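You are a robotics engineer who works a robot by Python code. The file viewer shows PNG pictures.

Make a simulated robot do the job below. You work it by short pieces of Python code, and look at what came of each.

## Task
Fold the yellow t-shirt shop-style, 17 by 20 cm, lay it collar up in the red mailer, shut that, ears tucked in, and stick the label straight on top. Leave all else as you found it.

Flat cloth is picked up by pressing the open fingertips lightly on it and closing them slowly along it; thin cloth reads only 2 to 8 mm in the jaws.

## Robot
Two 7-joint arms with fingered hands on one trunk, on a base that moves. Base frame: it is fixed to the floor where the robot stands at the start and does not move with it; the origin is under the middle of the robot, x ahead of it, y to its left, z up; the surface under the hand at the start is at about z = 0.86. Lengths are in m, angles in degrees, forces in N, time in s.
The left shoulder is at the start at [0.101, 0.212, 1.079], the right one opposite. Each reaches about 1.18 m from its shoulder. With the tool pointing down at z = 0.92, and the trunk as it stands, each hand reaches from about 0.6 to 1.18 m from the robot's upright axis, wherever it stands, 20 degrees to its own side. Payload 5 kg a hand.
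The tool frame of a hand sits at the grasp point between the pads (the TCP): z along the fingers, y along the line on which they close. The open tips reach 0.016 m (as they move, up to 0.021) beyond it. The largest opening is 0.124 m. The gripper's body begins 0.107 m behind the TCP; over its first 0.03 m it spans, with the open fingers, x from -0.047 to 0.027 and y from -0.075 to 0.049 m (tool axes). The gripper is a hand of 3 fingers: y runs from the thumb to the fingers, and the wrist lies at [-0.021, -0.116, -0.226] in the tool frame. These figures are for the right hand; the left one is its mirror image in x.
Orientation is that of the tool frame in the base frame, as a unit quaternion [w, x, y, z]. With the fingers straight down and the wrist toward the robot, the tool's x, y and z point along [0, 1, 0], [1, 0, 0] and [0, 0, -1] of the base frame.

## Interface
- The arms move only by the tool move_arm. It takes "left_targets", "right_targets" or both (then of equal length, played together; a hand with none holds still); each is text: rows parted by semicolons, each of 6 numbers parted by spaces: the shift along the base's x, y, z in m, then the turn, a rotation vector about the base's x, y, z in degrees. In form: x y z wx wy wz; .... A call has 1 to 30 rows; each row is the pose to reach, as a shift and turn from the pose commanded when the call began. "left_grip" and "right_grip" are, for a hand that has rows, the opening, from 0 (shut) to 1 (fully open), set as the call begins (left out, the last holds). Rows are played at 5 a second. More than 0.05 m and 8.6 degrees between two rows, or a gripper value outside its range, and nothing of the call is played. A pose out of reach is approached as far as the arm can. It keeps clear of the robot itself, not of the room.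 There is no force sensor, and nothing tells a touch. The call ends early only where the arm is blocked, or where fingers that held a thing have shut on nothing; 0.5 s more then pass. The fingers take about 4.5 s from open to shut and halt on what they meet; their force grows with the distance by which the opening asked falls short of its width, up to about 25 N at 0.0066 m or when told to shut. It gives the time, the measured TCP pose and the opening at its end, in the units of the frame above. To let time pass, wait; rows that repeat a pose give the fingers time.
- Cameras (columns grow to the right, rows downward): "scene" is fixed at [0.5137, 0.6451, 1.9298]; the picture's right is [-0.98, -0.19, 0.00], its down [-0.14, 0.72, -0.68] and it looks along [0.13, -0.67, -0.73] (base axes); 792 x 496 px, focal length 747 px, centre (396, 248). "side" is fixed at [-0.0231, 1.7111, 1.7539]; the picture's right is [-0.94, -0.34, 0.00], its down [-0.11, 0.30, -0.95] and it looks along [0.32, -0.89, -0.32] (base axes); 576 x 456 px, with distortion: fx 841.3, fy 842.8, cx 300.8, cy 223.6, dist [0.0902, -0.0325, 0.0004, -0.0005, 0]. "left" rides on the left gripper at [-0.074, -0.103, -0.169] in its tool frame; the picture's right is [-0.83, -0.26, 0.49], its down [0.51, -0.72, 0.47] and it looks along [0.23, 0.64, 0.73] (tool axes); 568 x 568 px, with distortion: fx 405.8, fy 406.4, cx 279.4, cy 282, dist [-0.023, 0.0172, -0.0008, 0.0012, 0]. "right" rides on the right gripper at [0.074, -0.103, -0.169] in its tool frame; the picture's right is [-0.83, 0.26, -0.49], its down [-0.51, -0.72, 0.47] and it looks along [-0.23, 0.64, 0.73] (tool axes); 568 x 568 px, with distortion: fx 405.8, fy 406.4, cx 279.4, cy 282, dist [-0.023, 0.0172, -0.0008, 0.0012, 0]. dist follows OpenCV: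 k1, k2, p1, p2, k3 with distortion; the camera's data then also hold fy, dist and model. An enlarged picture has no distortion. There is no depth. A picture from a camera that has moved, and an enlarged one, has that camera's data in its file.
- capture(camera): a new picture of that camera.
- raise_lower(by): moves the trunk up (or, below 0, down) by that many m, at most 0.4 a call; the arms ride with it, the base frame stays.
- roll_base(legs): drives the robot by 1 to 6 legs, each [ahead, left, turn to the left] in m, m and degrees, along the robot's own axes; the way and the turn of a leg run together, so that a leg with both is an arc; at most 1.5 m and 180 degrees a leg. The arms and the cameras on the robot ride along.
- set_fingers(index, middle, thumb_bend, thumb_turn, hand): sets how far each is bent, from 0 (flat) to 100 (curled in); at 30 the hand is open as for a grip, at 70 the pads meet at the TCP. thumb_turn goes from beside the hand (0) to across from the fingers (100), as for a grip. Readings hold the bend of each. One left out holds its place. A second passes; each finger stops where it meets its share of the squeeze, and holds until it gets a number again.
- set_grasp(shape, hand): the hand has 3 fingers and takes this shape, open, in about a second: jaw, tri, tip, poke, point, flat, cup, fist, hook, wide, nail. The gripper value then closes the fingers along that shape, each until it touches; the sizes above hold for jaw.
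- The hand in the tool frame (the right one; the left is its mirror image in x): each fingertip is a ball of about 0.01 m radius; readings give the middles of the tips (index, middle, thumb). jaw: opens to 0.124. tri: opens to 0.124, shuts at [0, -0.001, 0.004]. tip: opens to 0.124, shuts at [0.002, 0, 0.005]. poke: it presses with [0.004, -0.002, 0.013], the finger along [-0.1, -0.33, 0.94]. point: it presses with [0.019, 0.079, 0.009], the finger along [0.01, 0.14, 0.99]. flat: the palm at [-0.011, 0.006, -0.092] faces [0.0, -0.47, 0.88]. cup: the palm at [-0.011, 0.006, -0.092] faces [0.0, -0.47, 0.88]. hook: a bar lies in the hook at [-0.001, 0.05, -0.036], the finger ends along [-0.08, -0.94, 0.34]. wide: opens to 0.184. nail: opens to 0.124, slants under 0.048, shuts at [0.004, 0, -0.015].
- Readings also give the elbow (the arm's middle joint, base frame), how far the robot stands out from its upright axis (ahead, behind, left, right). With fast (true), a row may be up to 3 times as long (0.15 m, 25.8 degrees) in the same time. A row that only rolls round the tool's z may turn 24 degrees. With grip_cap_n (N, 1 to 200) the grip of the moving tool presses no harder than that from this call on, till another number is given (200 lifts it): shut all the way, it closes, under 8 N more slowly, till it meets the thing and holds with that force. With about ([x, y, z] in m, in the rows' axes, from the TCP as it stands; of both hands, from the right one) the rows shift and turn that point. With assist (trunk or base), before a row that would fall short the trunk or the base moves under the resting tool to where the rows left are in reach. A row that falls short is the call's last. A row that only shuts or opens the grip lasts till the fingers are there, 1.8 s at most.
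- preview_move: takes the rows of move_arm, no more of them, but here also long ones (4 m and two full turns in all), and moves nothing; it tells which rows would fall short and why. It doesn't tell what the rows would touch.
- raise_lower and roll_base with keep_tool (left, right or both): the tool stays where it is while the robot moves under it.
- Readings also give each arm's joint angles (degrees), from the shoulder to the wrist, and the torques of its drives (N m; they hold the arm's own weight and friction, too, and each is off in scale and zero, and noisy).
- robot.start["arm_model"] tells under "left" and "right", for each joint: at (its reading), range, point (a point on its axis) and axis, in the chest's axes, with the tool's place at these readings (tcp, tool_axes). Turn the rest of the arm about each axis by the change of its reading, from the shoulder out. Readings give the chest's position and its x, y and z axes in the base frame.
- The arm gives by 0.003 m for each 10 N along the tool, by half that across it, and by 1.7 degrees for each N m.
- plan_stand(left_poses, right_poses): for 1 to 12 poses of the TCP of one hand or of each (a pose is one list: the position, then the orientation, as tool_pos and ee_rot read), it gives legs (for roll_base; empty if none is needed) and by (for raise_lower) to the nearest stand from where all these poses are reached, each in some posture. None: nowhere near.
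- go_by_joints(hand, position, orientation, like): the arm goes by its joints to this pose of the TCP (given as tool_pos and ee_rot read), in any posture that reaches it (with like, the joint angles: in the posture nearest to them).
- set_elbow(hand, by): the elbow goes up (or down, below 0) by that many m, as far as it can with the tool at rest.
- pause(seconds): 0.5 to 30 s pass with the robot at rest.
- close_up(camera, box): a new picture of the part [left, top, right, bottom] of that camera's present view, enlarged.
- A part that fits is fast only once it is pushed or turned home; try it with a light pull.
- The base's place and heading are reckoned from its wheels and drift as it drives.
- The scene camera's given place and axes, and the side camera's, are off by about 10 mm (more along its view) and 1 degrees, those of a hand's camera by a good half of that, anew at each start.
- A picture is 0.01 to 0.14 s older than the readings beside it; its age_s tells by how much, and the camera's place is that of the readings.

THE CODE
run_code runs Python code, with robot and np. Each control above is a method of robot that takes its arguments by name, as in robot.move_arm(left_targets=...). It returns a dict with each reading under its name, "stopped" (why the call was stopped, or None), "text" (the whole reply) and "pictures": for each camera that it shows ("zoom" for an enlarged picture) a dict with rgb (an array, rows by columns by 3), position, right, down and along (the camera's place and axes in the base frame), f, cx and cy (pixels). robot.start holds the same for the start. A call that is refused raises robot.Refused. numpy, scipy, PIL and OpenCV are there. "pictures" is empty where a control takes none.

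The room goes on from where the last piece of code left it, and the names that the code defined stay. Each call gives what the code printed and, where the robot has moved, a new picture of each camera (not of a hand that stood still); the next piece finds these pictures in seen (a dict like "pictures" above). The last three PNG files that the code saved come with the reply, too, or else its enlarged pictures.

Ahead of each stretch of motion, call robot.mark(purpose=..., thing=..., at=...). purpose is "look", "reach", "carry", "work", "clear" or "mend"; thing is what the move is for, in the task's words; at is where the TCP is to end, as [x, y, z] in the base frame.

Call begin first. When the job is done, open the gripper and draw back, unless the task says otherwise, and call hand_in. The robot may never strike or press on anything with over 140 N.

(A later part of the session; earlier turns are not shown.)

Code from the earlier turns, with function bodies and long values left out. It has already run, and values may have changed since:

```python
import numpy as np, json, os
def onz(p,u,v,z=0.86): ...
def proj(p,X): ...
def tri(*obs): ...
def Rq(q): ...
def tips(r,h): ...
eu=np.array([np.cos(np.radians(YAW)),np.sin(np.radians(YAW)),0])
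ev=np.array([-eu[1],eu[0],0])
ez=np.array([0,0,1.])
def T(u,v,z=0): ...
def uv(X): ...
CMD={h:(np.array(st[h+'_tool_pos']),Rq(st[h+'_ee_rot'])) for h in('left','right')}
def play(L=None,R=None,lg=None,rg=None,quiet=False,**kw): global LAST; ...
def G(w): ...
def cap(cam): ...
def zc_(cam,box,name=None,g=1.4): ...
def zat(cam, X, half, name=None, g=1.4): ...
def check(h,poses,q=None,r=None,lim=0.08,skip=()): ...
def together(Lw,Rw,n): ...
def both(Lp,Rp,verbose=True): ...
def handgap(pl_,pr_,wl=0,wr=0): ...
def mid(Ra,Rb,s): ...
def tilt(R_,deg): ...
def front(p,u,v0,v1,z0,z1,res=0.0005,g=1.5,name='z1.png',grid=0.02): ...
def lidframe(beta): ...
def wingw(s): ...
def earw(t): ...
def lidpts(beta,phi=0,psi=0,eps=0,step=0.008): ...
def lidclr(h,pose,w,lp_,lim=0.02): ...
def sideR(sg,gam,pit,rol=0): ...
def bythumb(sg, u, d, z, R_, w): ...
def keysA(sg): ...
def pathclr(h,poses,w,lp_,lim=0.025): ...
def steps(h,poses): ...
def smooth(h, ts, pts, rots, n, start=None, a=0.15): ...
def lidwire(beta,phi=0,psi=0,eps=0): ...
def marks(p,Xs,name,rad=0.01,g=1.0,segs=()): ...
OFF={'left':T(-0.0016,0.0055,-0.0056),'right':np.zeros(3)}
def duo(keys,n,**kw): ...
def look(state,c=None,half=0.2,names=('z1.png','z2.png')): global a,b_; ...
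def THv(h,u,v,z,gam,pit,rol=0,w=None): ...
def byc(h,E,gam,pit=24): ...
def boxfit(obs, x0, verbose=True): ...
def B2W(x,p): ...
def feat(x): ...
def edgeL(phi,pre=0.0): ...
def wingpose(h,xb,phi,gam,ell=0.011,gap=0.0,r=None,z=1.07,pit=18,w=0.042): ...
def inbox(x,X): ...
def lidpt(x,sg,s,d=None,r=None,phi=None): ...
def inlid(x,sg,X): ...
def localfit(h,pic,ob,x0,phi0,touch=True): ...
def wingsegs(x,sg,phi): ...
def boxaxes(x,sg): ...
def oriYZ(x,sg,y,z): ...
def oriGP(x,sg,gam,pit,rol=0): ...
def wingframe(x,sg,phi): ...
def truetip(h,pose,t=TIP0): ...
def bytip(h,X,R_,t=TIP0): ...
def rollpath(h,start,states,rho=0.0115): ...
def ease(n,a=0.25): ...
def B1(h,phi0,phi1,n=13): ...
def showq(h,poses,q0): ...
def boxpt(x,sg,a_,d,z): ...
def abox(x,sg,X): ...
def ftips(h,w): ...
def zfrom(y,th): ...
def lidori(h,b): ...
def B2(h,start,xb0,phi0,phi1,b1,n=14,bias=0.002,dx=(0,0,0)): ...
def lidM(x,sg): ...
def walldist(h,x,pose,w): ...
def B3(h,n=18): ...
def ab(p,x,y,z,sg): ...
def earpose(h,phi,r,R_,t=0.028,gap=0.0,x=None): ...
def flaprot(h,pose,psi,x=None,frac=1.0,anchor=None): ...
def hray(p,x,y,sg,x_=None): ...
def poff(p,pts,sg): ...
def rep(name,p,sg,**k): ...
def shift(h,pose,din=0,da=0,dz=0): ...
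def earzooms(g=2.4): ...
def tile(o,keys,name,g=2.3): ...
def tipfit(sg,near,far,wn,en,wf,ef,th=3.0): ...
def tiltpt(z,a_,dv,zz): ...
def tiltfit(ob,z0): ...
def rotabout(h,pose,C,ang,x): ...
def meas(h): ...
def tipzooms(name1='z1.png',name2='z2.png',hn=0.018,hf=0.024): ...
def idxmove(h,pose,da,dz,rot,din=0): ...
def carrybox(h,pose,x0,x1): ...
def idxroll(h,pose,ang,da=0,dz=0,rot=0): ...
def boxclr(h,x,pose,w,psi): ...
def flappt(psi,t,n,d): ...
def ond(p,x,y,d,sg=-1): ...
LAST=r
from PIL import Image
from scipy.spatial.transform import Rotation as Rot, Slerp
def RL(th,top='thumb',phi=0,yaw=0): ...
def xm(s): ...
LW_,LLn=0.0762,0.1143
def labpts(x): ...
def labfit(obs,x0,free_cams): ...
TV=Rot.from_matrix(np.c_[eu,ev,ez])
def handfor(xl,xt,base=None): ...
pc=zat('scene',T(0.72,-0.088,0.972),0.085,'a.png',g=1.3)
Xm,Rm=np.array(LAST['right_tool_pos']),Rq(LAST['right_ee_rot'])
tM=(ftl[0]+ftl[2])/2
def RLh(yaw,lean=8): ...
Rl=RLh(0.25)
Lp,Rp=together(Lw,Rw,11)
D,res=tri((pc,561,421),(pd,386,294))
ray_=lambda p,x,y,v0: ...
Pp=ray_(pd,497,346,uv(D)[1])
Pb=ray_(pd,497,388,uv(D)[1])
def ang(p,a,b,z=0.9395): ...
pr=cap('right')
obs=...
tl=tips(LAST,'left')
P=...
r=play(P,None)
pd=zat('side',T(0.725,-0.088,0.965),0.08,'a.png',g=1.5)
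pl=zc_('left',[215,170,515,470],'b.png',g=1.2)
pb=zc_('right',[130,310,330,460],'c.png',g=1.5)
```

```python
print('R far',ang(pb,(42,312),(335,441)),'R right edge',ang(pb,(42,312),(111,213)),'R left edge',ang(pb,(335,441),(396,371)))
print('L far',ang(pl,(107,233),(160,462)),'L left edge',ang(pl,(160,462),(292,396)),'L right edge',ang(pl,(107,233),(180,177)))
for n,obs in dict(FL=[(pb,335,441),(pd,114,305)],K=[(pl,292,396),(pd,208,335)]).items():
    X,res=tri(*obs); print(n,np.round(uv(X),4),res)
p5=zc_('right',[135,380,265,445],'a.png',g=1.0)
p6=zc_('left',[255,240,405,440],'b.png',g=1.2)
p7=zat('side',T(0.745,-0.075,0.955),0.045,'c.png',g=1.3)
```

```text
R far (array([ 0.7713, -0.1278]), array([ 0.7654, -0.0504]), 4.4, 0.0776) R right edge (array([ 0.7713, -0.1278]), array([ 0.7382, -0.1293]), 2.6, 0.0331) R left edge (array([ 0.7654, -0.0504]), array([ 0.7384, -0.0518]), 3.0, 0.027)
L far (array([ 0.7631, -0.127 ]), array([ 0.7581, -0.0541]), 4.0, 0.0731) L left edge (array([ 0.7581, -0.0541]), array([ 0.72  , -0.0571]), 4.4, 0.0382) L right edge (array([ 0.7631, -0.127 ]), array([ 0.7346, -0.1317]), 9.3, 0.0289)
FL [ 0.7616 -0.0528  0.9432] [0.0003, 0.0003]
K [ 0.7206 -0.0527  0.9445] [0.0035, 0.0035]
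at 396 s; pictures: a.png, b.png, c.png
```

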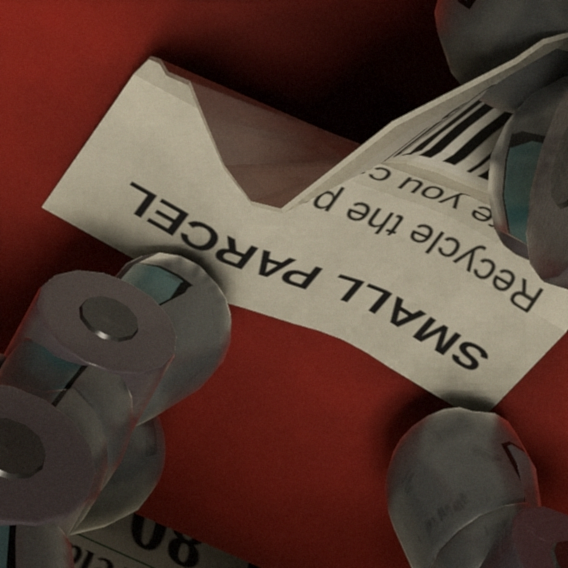

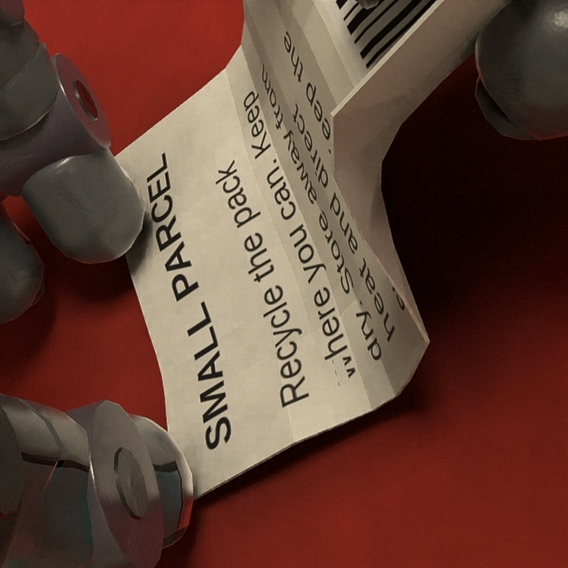

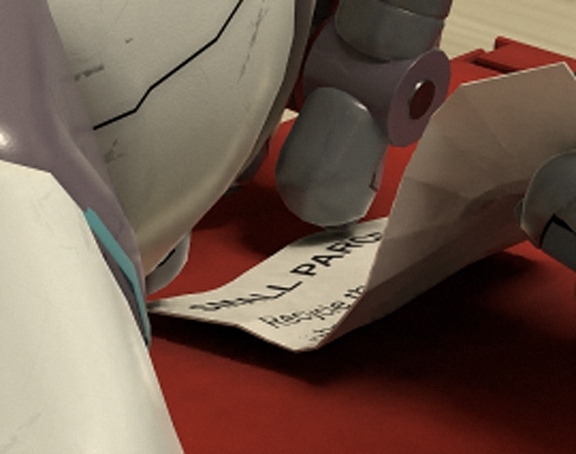

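```python
print('R PARCEL',ang(p5,(320,269),(130,184),0.942),'SMALL',ang(p5,(484,345),(345,282),0.942))
print('L PARCEL',ang(p6,(192,297),(163,153),0.942-0.0045),'SMALL',ang(p6,(229,437),(201,327),0.942-0.0045),'Recycle',ang(p6,(304,400),(232,162),0.942-0.0045))
import copy
def shifted(p,off):
    q=dict(p); q['position']=np.array(p['position'])-off; return q
p6s=shifted(p6,np.array([-0.0028,-0.0003,-0.0045]))
Y={}
for n,a_,b_ in [('Lfoot',(130,184),(163,153)),('Pfoot',(320,269),(192,297)),('LLfoot',(345,282),(201,327)),('S',(478,343),(229,432)),('Rfoot',(541,290),(304,400)),('FL',(494,407),(193,498))]:
    X,res=tri((p5,*a_),(p6s,*b_)); Y[n]=uv(X); print(n,np.round(uv(X),4),res)
for a_,b_ in (('Lfoot','Pfoot'),('Lfoot','S'),('LLfoot','S')):
    d=Y[b_]-Y[a_]; print(a_,b_,np.degrees(np.arctan2(-d[0],d[1])).round(1))
pL=cap('left');pR=cap('right')
Image.fromarray(np.hstack([pL['rgb'],pR['rgb']])).resize((1704,852)).save('a.png')
```

```text
R PARCEL (array([ 0.7551, -0.0892]), array([ 0.7576, -0.1203]), 4.5, 0.0312) SMALL (array([ 0.7533, -0.0605]), array([ 0.7551, -0.0848]), 4.2, 0.0244)
L PARCEL (array([ 0.7533, -0.0896]), array([ 0.7538, -0.1223]), 0.9, 0.0327) SMALL (array([ 0.7512, -0.0622]), array([ 0.7526, -0.0833]), 3.8, 0.0211) Recycle (array([ 0.7361, -0.0631]), array([ 0.7392, -0.1122]), 3.6, 0.0492)
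Lfoot [ 0.7562 -0.1205  0.9429] [0.0005, 0.0005]
Pfoot [ 0.7562 -0.0888  0.9409] [0.0001, 0.0001]
LLfoot [ 0.7571 -0.0836  0.9392] [0.0003, 0.0003]
S [ 0.7534 -0.0615  0.9421] [0.0, 0.0]
Rfoot [ 0.7377 -0.0609  0.9438] [0.0, 0.0]
FL [ 0.7615 -0.0527  0.9438] [0.0, 0.0]
Lfoot Pfoot -0.0
Lfoot S 2.8
LLfoot S 9.5
at 396 s; pictures: a.png
```

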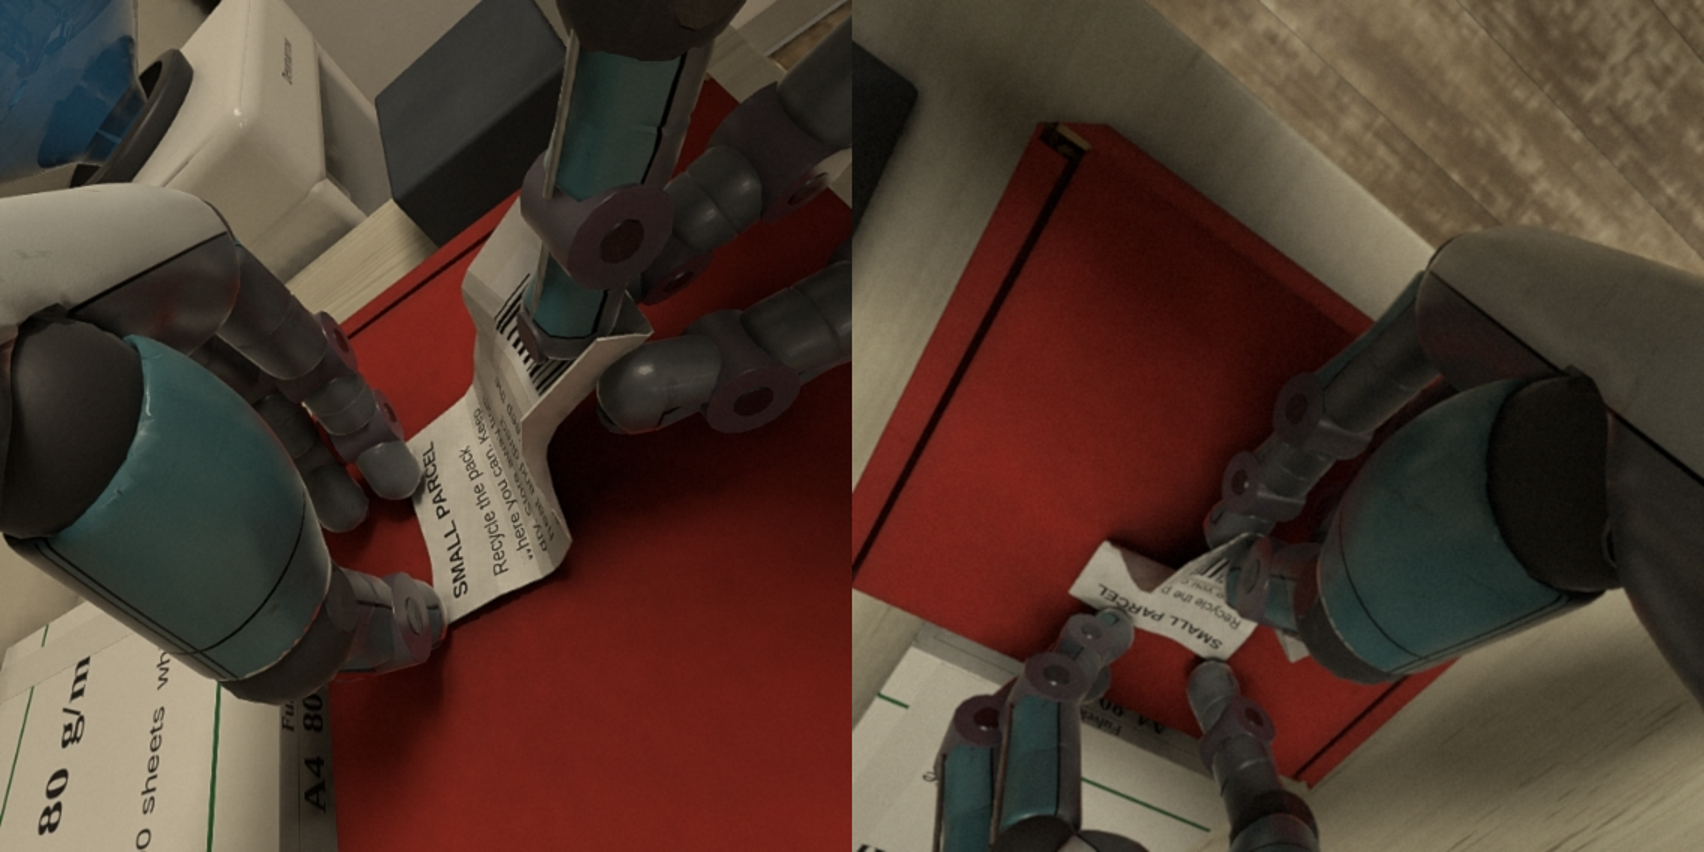

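```python
X0,R0r=CMD['right']
P=[(X0+0.001*ez,R0r),(X0+0.002*ez-0.001*eu,R0r),(X0+0.003*ez-0.002*eu,R0r),(X0+0.003*ez-0.003*eu,R0r)]
robot.mark(purpose='clear',thing='label, let go of its near end',at=[float(x) for x in P[-1][0]])
r=play(None,P,rg=G(0.022))
print(LAST['right_fingertips'],LAST['left_fingertips'],r['stopped'])
pd=zat('side',T(0.715,-0.088,0.96),0.085,'a.png',g=1.5)
pl=zc_('left',[215,170,515,470],'b.png',g=1.2)
pb=zc_('right',[130,300,330,460],'c.png',g=1.5)
```

```text
right t=397.1 [ 0.5755 -0.3625  0.9877] err mm [-0.6  0.   1.1] deg [ 0.1 -0.3 -0.1] w 0.0271 elbow uv [ 0.41 -0.49  1.05] q [121.6, 31.5, -69.2, 109.5, 68.1, -98.7, -110.1]
[[0.0063, 0.0264, 0.0042], [-0.0148, 0.0207, 0.0041], [-0.0001, -0.0223, 0.0028]] [[-0.0092, 0.025, 0.0048], [0.0155, 0.0255, 0.0051], [0.0005, -0.0266, 0.0041]] None
at 397 s; pictures: scene, right, side, a.png, b.png, c.png
```

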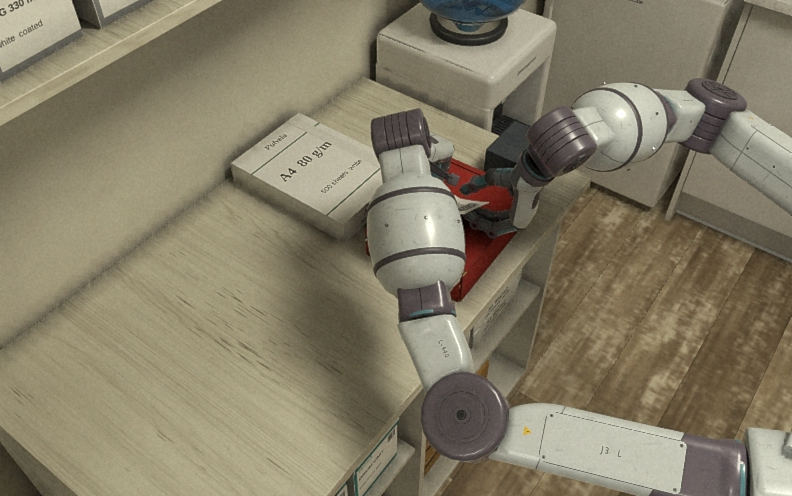

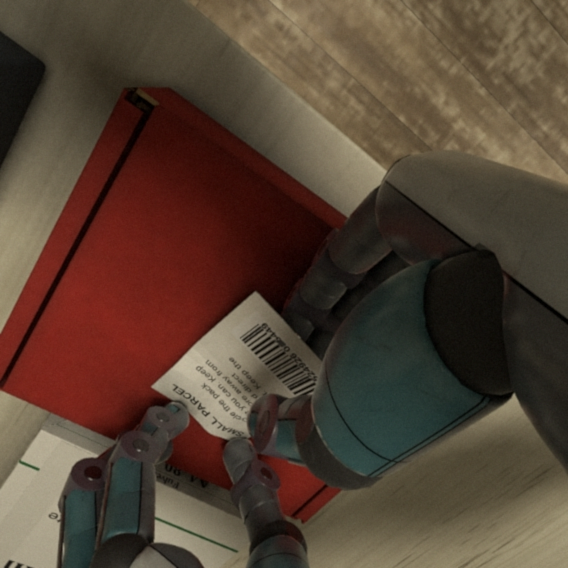

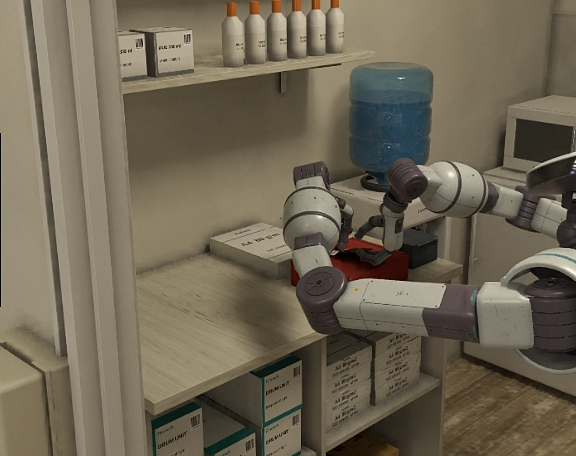

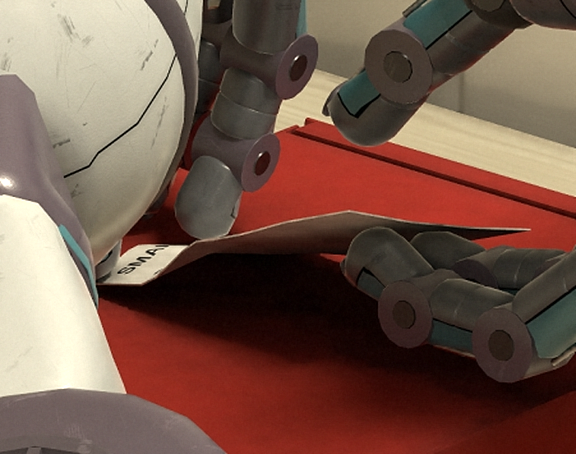

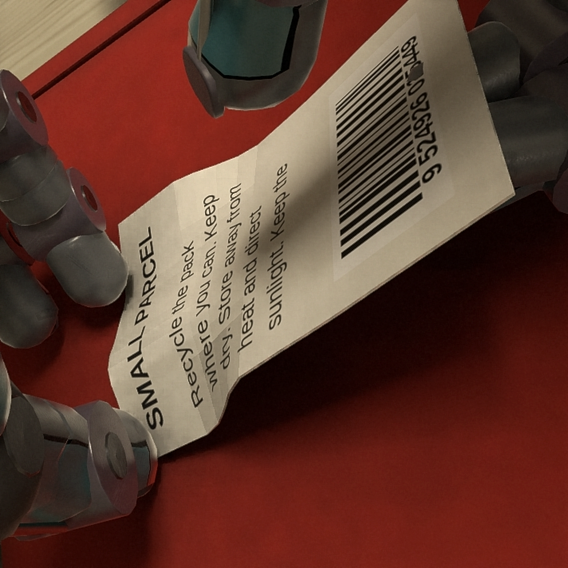

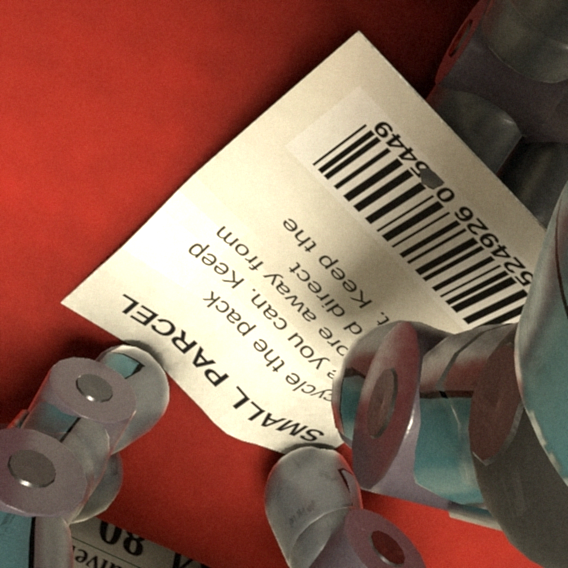

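```python
offL=np.array([-0.0028,-0.0003,-0.0045])
pls=shifted(pl,offL)
Y={}
for n,obs in dict(NL=[(pls,514,195),(pd,350,211)],NR=[(pb,359,31),(pd,530,230)],FR=[(pb,60,303),(pls,119,222)],KR=[(pb,195,175),(pls,258,144)],KL=[(pls,240,377),(pd,188,246)],KL2=[(pls,209,433),(pd,143,285)],Fm=[(pb,222,435),(pls,108,369)],k=[(pb,203,295),(pls,192,240)],p=[(pb,189,245),(pls,214,196)],e=[(pb,284,218),(pls,286,164)],bar1=[(pb,315,164),(pls,337,103)]).items():
    X,res=tri(*obs); Y[n]=uv(X); print(n,np.round(uv(X),4),res)
for a_,b_ in (('NR','NL'),('NR','FR'),('NR','KR'),('NL','KL'),('FR','Fm')):
    d=Y[b_]-Y[a_]; print(a_,b_,round((np.degrees(np.arctan2(d[1],d[0]))+45)%90-45,1),np.round(d,4),np.linalg.norm(d).round(4))
print(np.round([uv(t) for t in tips(LAST,'right')],4)); print(np.round([uv(t-OFF['left']) for t in tips(LAST,'left')],4))
```

```text
NL [ 0.6612 -0.0523  0.9891] [0.0003, 0.0003]
NR [ 0.6523 -0.1216  0.9682] [0.0014, 0.0014]
FR [ 0.7615 -0.1275  0.9413] [0.0004, 0.0004]
KR [ 0.7106 -0.1226  0.9463] [0.0005, 0.0005]
KL [ 0.7257 -0.0552  0.9613] [0.0007, 0.0007]
KL2 [ 0.7438 -0.0537  0.9448] [0.0003, 0.0003]
Fm [ 0.7681 -0.0788  0.9482] [0.0001, 0.0001]
k [ 0.7362 -0.1044  0.9468] [0.0004, 0.0004]
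p [ 0.7267 -0.114   0.9465] [0.0003, 0.0003]
e [ 0.7025 -0.1046  0.9557] [0.0005, 0.0005]
bar1 [ 0.6848 -0.1087  0.9611] [0.0005, 0.0005]
NR NL -7.3 [0.0089 0.0693 0.0208] 0.0729
NR FR -3.1 [ 0.1092 -0.0059 -0.0269] 0.1126
NR KR -0.9 [ 0.0582 -0.001  -0.022 ] 0.0623
NL KL -2.6 [ 0.0645 -0.0029 -0.0278] 0.0703
FR Fm -7.7 [0.0066 0.0487 0.0069] 0.0496
[[ 0.666  -0.0946  0.9621]
 [ 0.6676 -0.0736  0.9681]
 [ 0.6872 -0.0889  1.0061]]
[[ 0.7665 -0.1069  0.9522]
 [ 0.7908 -0.1035  0.9554]
 [ 0.7679 -0.0544  0.9532]]
at 397 s; pictures: none, as the robot has not moved
```

```python
X0,R0r=CMD['right']
P=[(X0+dz*ez-du*eu+dv*ev,R0r) for du,dv,dz in [(0.002,-0.0003,0),(0.006,-0.001,-0.0005),(0.011,-0.0015,-0.001),(0.016,-0.002,-0.001),(0.021,-0.002,-0.001),(0.027,-0.002,-0.001),(0.034,-0.002,0.0),(0.042,-0.002,0.002),(0.048,-0.002,0.005)]]
print(steps('right',P),check('right',P,skip=('lid','lid2','label')))
robot.mark(purpose='clear',thing='label, fingers out from under it',at=[float(x) for x in P[-1][0]])
r=play(None,P)
print(LAST['right_fingertips'],LAST['left_fingertips'],r['stopped'],np.round(uv(truetip('left',(np.array(LAST['left_tool_pos']),Rq(LAST['left_ee_rot'])),tM)),4))
pd=zat('side',T(0.705,-0.088,0.95),0.085,'a.png',g=1.5)
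pl=zc_('left',[235,185,555,505],'b.png',g=1.2)
pb=zc_('right',[130,300,330,460],'c.png',g=1.5)
```

```text
right q [ 122.   33.  -68.  116.   70. -101. -105.] err 0.000 margin 13 (J6) {'box': (0.003, 'finger')}
(np.float64(0.008), np.float64(0.0)) [ 121.6325   32.8916  -68.3899  116.31     69.9316 -101.3156 -105.3257]
right t=399.9 [ 0.5309 -0.3447  0.9918] err mm [-0.8 -0.4  0.2] deg [ 0.  -0.3 -0.2] w 0.0238 elbow uv [ 0.4  -0.5   1.05] q [121.4, 33.0, -68.1, 116.6, 69.7, -101.4, -105.2]
[[0.0081, 0.0207, 0.0053], [-0.0148, 0.0207, 0.0041], [-0.0004, -0.0218, 0.0029]] [[-0.0091, 0.0249, 0.0052], [0.0155, 0.0255, 0.0051], [0.0005, -0.0266, 0.0041]] None [ 0.7682 -0.0799  0.9518]
at 400 s; pictures: scene, right, side, a.png, b.png, c.png
```

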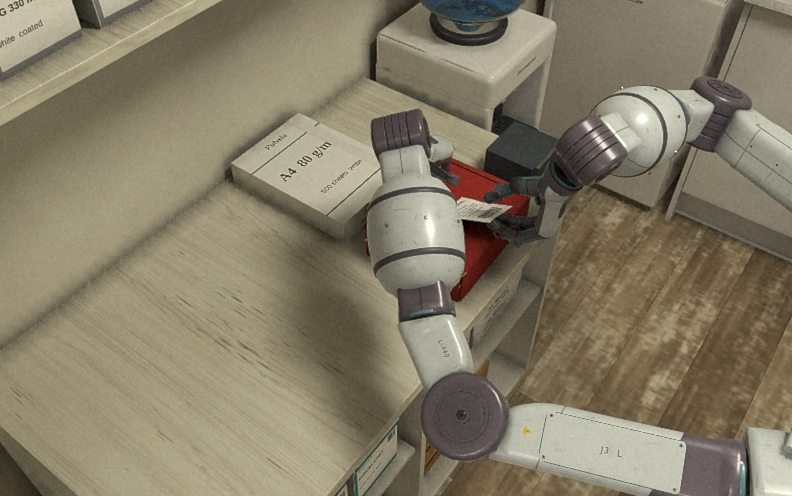

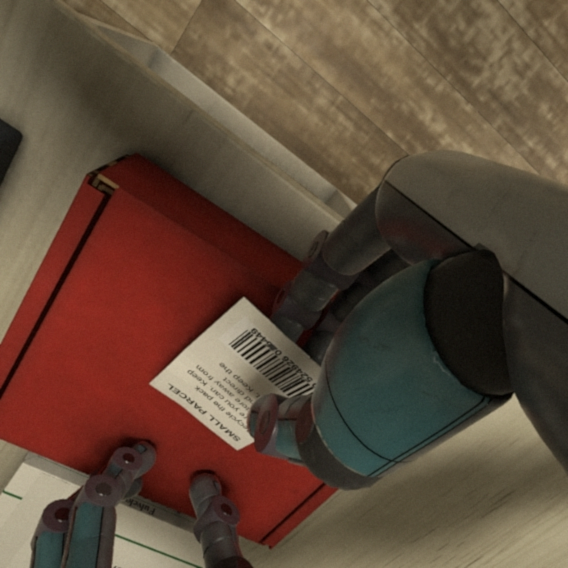

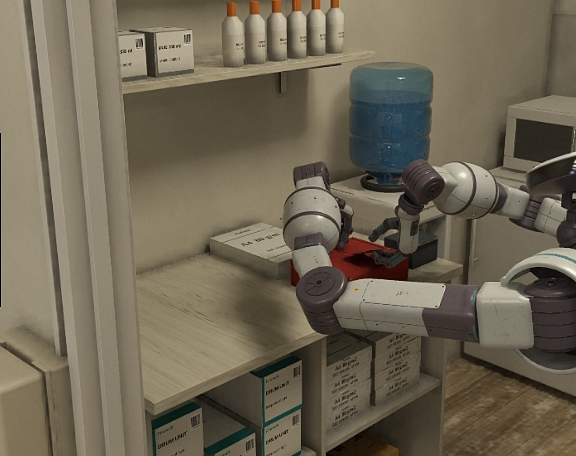

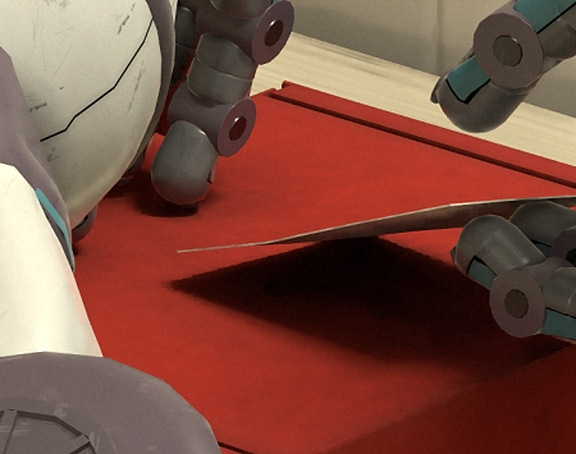

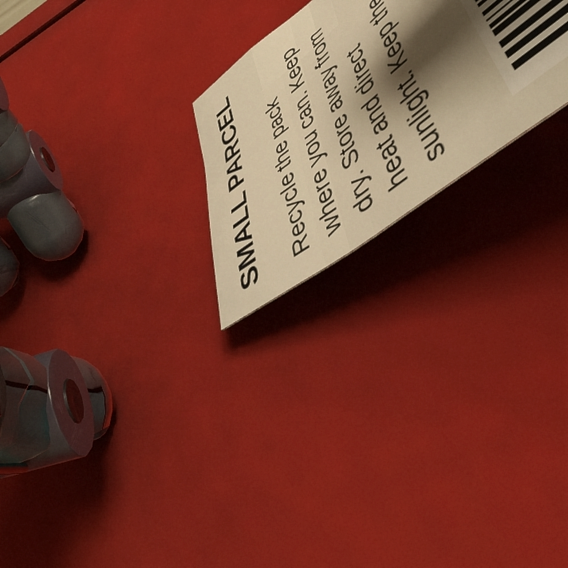

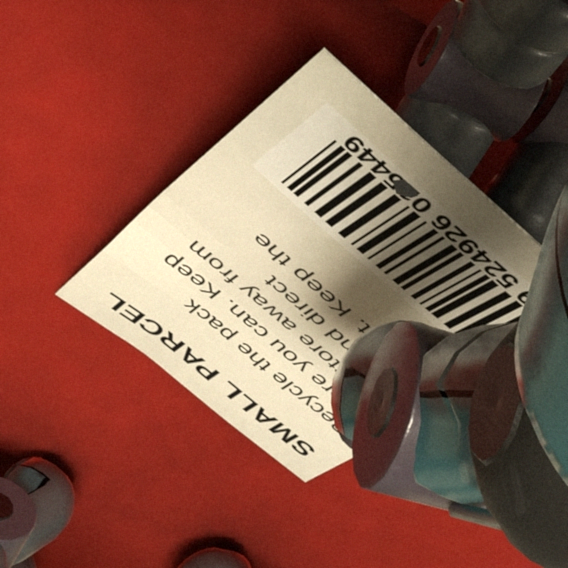

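```python
pc=zat('scene',T(0.665,-0.088,0.965),0.085,'a.png',g=1.2)
pd=zat('side',T(0.665,-0.088,0.96),0.085,'b.png',g=1.5)
pl=zc_('left',[310,125,568,383],'c.png',g=1.2)
```

```text
at 400 s; pictures: a.png, b.png, c.png
```

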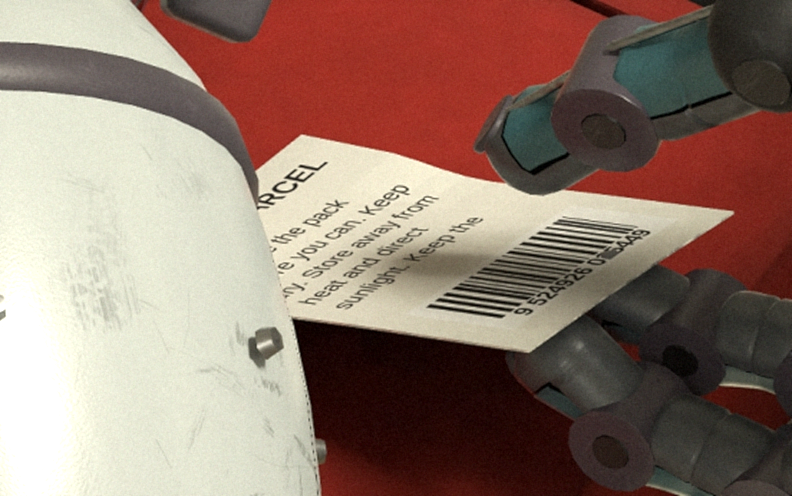

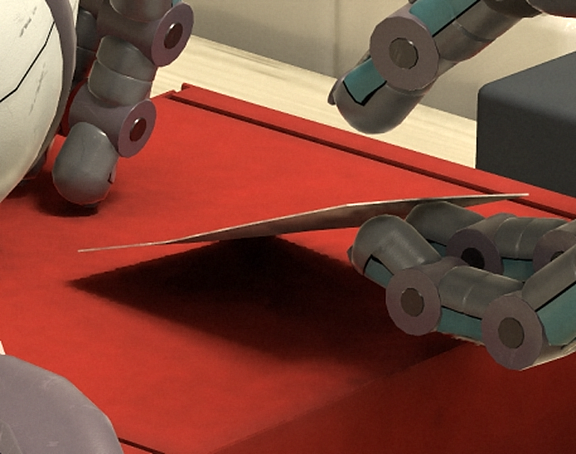

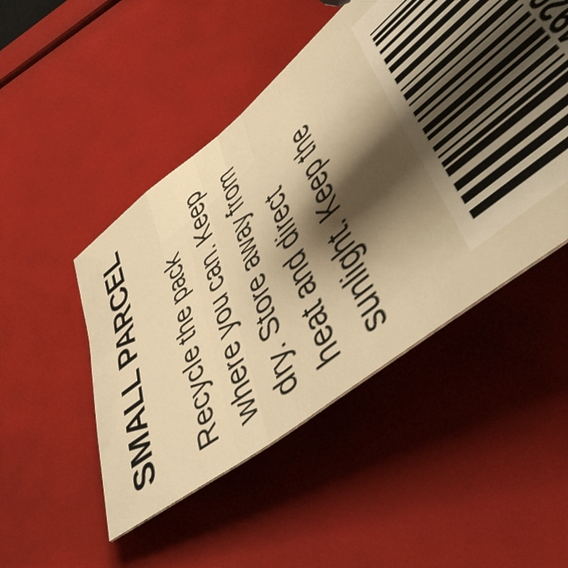

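```python
pls=shifted(pl,offL); Y={}; Xm,Rm=np.array(LAST['right_tool_pos']),Rq(LAST['right_ee_rot'])
for n,obs in dict(NL=[(pc,528,352),(pd,348,205)],NR=[(pc,735,212),(pb,324,47),(pd,529,194)],FR=[(pc,302,135),(pb,55,294),(pls,73,260)],FL=[(pb,305,482),(pls,110,541),(pd,78,250)],KR=[(pc,468,178),(pb,164,188),(pls,219,137)],b1=[(pc,565,217),(pb,283,180),(pls,372,43)],b2=[(pc,428,308),(pls,475,216)],s=[(pc,338,307),(pls,383,321)],e=[(pc,482,218),(pb,256,235),(pls,304,127)]).items():
    X,res=tri(*obs); Y[n]=uv(X); print(n,np.round(uv(X),4),res,np.round(Rm.inv().apply(X-Xm),4))
for a_,b_ in (('NR','NL'),('NR','FR'),('NR','KR'),('NL','FL'),('FR','FL'),('b1','b2'),('e','s')):
    d=Y[b_]-Y[a_]; print(a_,b_,round((np.degrees(np.arctan2(d[1],d[0]))+45)%90-45,1),np.round(d,4),np.linalg.norm(d).round(4))
print(np.round([uv(t) for t in tips(LAST,'right')],4))
w=Y['NL']-Y['NR']; w/=np.linalg.norm(w); l=(Y['KR']-Y['NR']); l/=np.linalg.norm(l); print('perp',np.degrees(np.arccos(w@l)))
l2=l-w*(w@l); l2/=np.linalg.norm(l2); Rn=Rot.from_matrix(np.c_[l2,w,np.cross(l2,w)]); print('near plate ypr',Rn.as_euler('ZYX',degrees=True))
```

```text
NL [ 0.6162 -0.0551  0.9904] [0.0002, 0.0002] [-0.0366  0.0064 -0.0061]
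NR [ 0.6089 -0.1286  0.9773] [0.0004, 0.001, 0.0009] [ 0.037   0.0205 -0.0109]
FR [ 0.7165 -0.1312  0.9398] [0.001, 0.0009, 0.0007] [0.0461 0.0034 0.1015]
FL [ 0.7228 -0.0563  0.9498] [0.0011, 0.0006, 0.001] [-0.0287 -0.0074  0.1068]
KR [ 0.6719 -0.1293  0.9511] [0.0012, 0.002, 0.0014] [0.0417 0.0143 0.0568]
b1 [ 0.6418 -0.1153  0.9682] [0.0004, 0.0006, 0.0003] [0.0256 0.0134 0.0232]
b2 [ 0.6458 -0.0666  0.9776] [0.0011, 0.0011] [-0.0232  0.0039  0.0252]
s [ 0.663  -0.06    0.9731] [0.0015, 0.0015] [-0.0288 -0.0002  0.0429]
e [ 0.6586 -0.1104  0.9631] [0.0011, 0.0013, 0.001] [0.0217 0.0101 0.0407]
NR NL -5.7 [0.0073 0.0735 0.0131] 0.075
NR FR -1.4 [ 0.1076 -0.0026 -0.0375] 0.114
NR KR -0.7 [ 0.063  -0.0008 -0.0262] 0.0682
NL FL -0.7 [ 0.1066 -0.0012 -0.0406] 0.1141
FR FL -4.8 [0.0063 0.0749 0.0101] 0.0758
b1 b2 -4.6 [0.0039 0.0487 0.0094] 0.0497
e s -5.0 [0.0044 0.0503 0.0101] 0.0515
[[ 0.6218 -0.0988  0.9707]
 [ 0.6196 -0.076   0.9722]
 [ 0.6391 -0.091   1.0097]]
perp 89.32053885629097
near plate ypr [-1.4136 22.6925 10.9517]
at 400 s; pictures: none, as the robot has not moved
```

```python
nc=(Y['NL']+Y['NR'])/2
e_=Rn.as_euler('ZYX',degrees=True)
xl=np.r_[nc+Rn.apply([LLn,0,0]),e_[0],e_[1],10.5]
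print(np.round(xl,4))
xts=[np.array([0.726,-0.093,0.9465,-0.8,22.7,6]),np.array([0.752,-0.089,0.946,0.1,22.7,1.0]),np.array([0.776,-0.0868,0.9415,0.25,22.7,0])]
Rw=[handfor(xl,x) for x in xts]
Lw=[bytip('left',T(0.767,-0.081,0.965),Rl,tM),bytip('left',T(0.761,-0.085,0.972),Rl,tM),bytip('left',T(0.756,-0.0868,0.967),Rl,tM)]
Lp,Rp=together(Lw,Rw,10)
print(steps('left',Lp),steps('right',Rp)); both(Lp,Rp)
def knuck(pose):
    out=[]
    for c in ([-0.019,0.052,-0.040],[0.012,0.052,-0.040],[-0.017,0.034,-0.009],[0.01,0.034,-0.009]):
        out.append(min((pose[0]+pose[1].apply(np.array(c)+[s*0.011,0,0]))[2] for s in (-1,1))-0.0115-0.9395)
    return np.round(out,4)
print(knuck(CMD['right']),knuck(Rp[-1]),np.round(uv(Rp[-1][0]),4),handgap(Lp[-1],Rp[-1],0.03,0.024))
print(np.round(TV.inv().apply(Rp[-1][1].as_matrix().T),3))
assert min(knuck(p).min() for p in Rp)>0.004
robot.mark(purpose='mend',thing='label, back to the middle of the lid',at=[float(x) for x in Rp[-1][0]])
r=play(Lp,Rp)
print(LAST['right_fingertips'],r['stopped'])
pd=zat('side',T(0.715,-0.088,0.96),0.085,'a.png',g=1.5)
pl=zc_('left',[215,170,515,470],'b.png',g=1.2)
pb=zc_('right',[130,300,330,460],'c.png',g=1.5)
```

```text
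[ 0.718  -0.0944  0.9398 -1.4136 22.6925 10.5   ]
(np.float64(0.005), np.float64(0.0)) (np.float64(0.01), np.float64(1.8))
left q [117.  22. -59.  76.  88. -78. -35.] err 0.000 margin 36 (J6) {'lid': (0.007, 'finger'), 'box': (0.001, 'tip'), 'lid2': (0.007, 'finger')}
right q [ 125.   29.  -73.  107.   68. -103. -119.] err 0.000 margin 11 (J6) {'box': (0.01, 'finger')}
gap (0.029, 'thumb', 'tip') clear 0.007 every row is in reach
[0.0138 0.0126 0.015  0.014 ] [0.0122 0.0162 0.0131 0.0166] [ 0.6847 -0.0833  0.9929] 0.025
[[ 0.15  -0.98   0.131]
 [-0.463 -0.187 -0.867]
 [ 0.874  0.07  -0.482]]
left t=402.4 [ 0.6536 -0.3905  0.9671] err mm [-0.2  0.2  0.5] deg [ 0.  -0.4  0.1] w 0.0284 elbow uv [0.43 0.31 1.02] q [117.0, 22.3, -58.8, 76.2, 88.1, -77.8, -34.5]
right t=402.4 [ 0.5861 -0.3615  0.9939] err mm [-1.1  0.3  1. ] deg [-0.  -0.4  0. ] w 0.0234 elbow uv [ 0.41 -0.47  1.09] q [127.4, 29.7, -76.0, 107.0, 69.3, -100.3, -117.5]
[[0.0082, 0.0196, 0.0056], [-0.0148, 0.0207, 0.0041], [-0.0004, -0.0218, 0.0029]] None
at 402 s; pictures: scene, right, left, side, a.png, b.png, c.png
```

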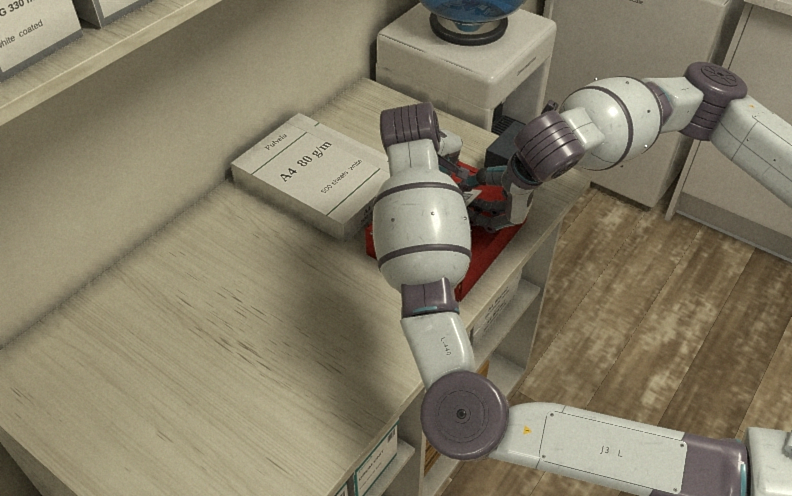

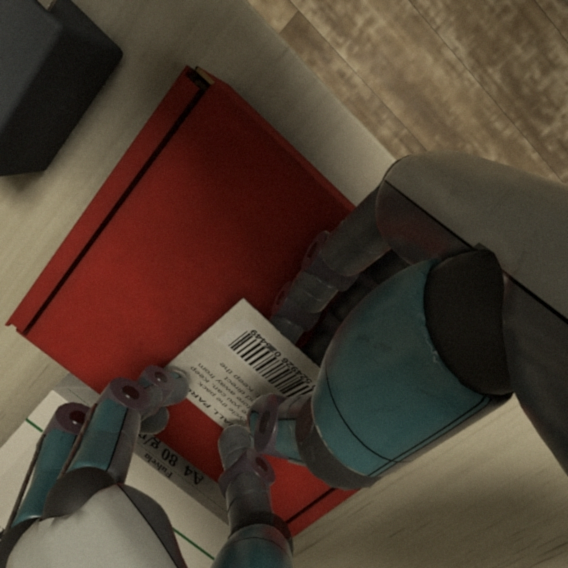

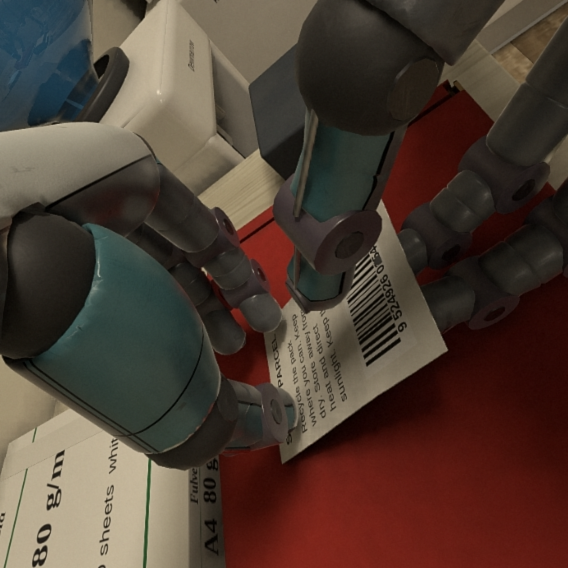

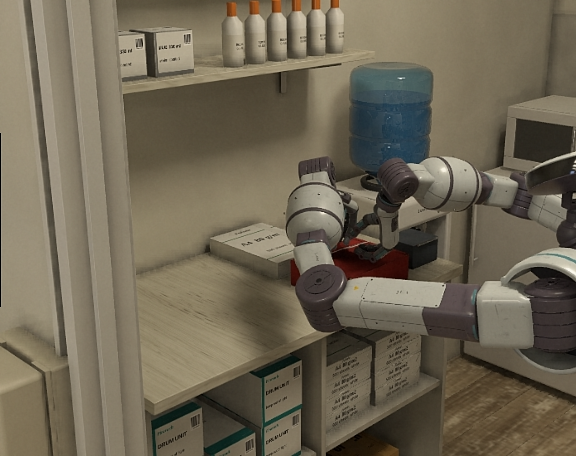

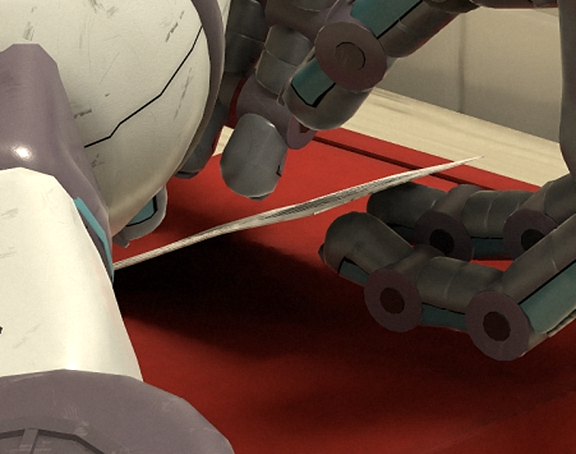

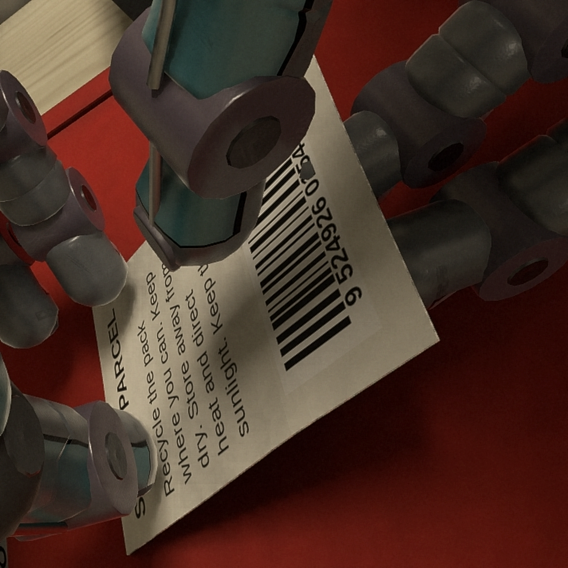

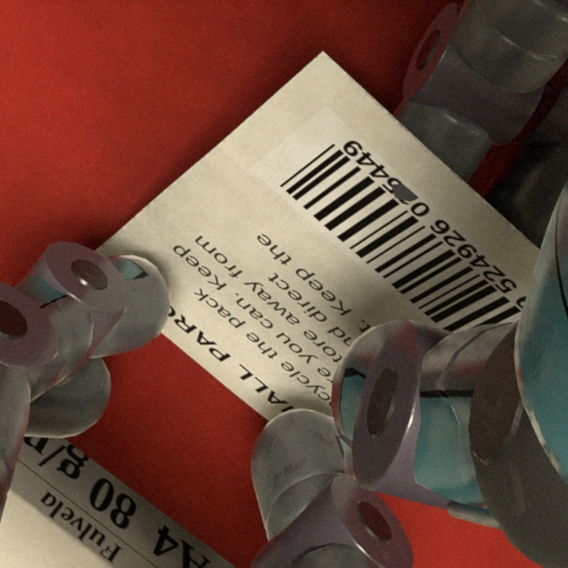

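```python
pls=shifted(pl,offL); pr=cap('right')
print('L far edge',ang(pls,(93,310),(127,554),0.942),'slot',ang(pls,(52,133),(108,94)))
print('R far edge',ang(pb,(165,335),(268,418),0.942),'rear',ang(pr,(16,330),(100,392)),'slot',ang(pr,(199,93),(24,332)))
for n,obs in dict(NL=[(pls,440,341),(pd,313,213)],NR=[(pb,323,50),(pd,483,157)],b2=[(pls,288,369)],spot=[(pls,307,171),(pb,401,190)]).items():
    if len(obs)<2: continue
    X,res=tri(*obs); Y[n]=uv(X); print(n,np.round(uv(X),4),res)
print('FL',np.round(uv(onz(pls,127,554,0.942)),4))
print(np.round([uv(t-OFF['left']) for t in tips(LAST,'left')],4))
```

```text
L far edge (array([ 0.7732, -0.1194]), array([ 0.7729, -0.0451]), 0.2, 0.0742) slot (array([ 0.7832, -0.206 ]), array([ 0.7544, -0.2066]), 1.2, 0.0288)
R far edge (array([ 0.7734, -0.0956]), array([ 0.7729, -0.0628]), 0.9, 0.0328) rear (array([ 0.8228, -0.2117]), array([ 0.8191, -0.1416]), 3.0, 0.0703) slot (array([ 0.6222, -0.2106]), array([ 0.8198, -0.2068]), 1.1, 0.1976)
NL [ 0.6705 -0.0482  0.9875] [0.0007, 0.0007]
NR [ 0.6713 -0.1234  0.9855] [0.0004, 0.0004]
spot [ 0.6817 -0.0951  0.9853] [0.0001, 0.0001]
FL [ 0.7729 -0.0451  0.942 ]
[[ 0.7543 -0.1131  0.9667]
 [ 0.7784 -0.1099  0.9703]
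 [ 0.7555 -0.0608  0.9682]]
at 402 s; pictures: none, as the robot has not moved
```

```python
ftl=np.array(LAST['left_fingertips']); tM=(ftl[0]+ftl[2])/2
Rl2=Rot.from_rotvec(eu*np.radians(-1.6))*Rl
sl=Slerp([0,1],Rot.concatenate([Rl,Rl2]))
Lp=[bytip('left',T(0.755,-0.0855,z_),sl(s),tM) for z_,s in [(0.965,0.3),(0.961,0.7),(0.957,1),(0.954,1),(0.951,1),(0.948,1),(0.946,1),(0.946,1)]]
X0,R0r=CMD['right']
Rp=[(X0+du*eu+dz*ez,R0r) for du,dz in [(-0.0005,-0.002),(-0.0015,-0.005),(-0.001,-0.007),(0.0005,-0.007),(0.002,-0.007),(0.002,-0.007),(0.002,-0.007),(0.002,-0.007)]]
print([np.round(uv(truetip('left',Lp[-1],t)),4) for t in ftl],knuck(Rp[-1]),handgap(Lp[-1],Rp[-1],0.03,0.024))
robot.mark(purpose='work',thing='label, press its far part onto the lid',at=[float(x) for x in Lp[-1][0]])
r=play(Lp,Rp)
print(LAST['right_fingertips'],LAST['left_fingertips'],r['stopped'])
print(np.round([uv(t-OFF['left']) for t in tips(LAST,'left')],4))
pd=zat('side',T(0.715,-0.088,0.96),0.085,'a.png',g=1.5)
pl=zc_('left',[215,170,515,470],'b.png',g=1.2)
pb=zc_('right',[130,300,330,460],'c.png',g=1.5)
```

```text
[array([ 0.7543, -0.1117,  0.9461]), array([ 0.7785, -0.1084,  0.9495]), array([ 0.7557, -0.0593,  0.9459])] [0.0052 0.0092 0.0061 0.0096] 0.02
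left t=404.9 [ 0.6539 -0.388   0.9515] err mm [-0.5  1.1  5.9] deg [ 0.6 -0.1  0.3] w 0.031 elbow uv [0.42 0.32 1.01] q [115.8, 23.2, -59.3, 76.9, 88.9, -76.0, -34.8]
right t=404.9 [ 0.5877 -0.3632  0.9863] err mm [-1.3 -0.6  0.4] deg [-0.  -0.4  0. ] w 0.0234 elbow uv [ 0.41 -0.47  1.09] q [126.9, 29.8, -76.3, 106.9, 68.6, -99.8, -117.6]
[[0.0082, 0.0196, 0.0056], [-0.0148, 0.0207, 0.0041], [-0.0004, -0.0218, 0.0029]] [[-0.0091, 0.0249, 0.0052], [0.0155, 0.0255, 0.0051], [0.0009, -0.0254, 0.0037]] None
[[ 0.7536 -0.1109  0.9517]
 [ 0.7777 -0.1075  0.9551]
 [ 0.7552 -0.0596  0.9526]]
at 405 s; pictures: scene, right, left, side, a.png, b.png, c.png
```

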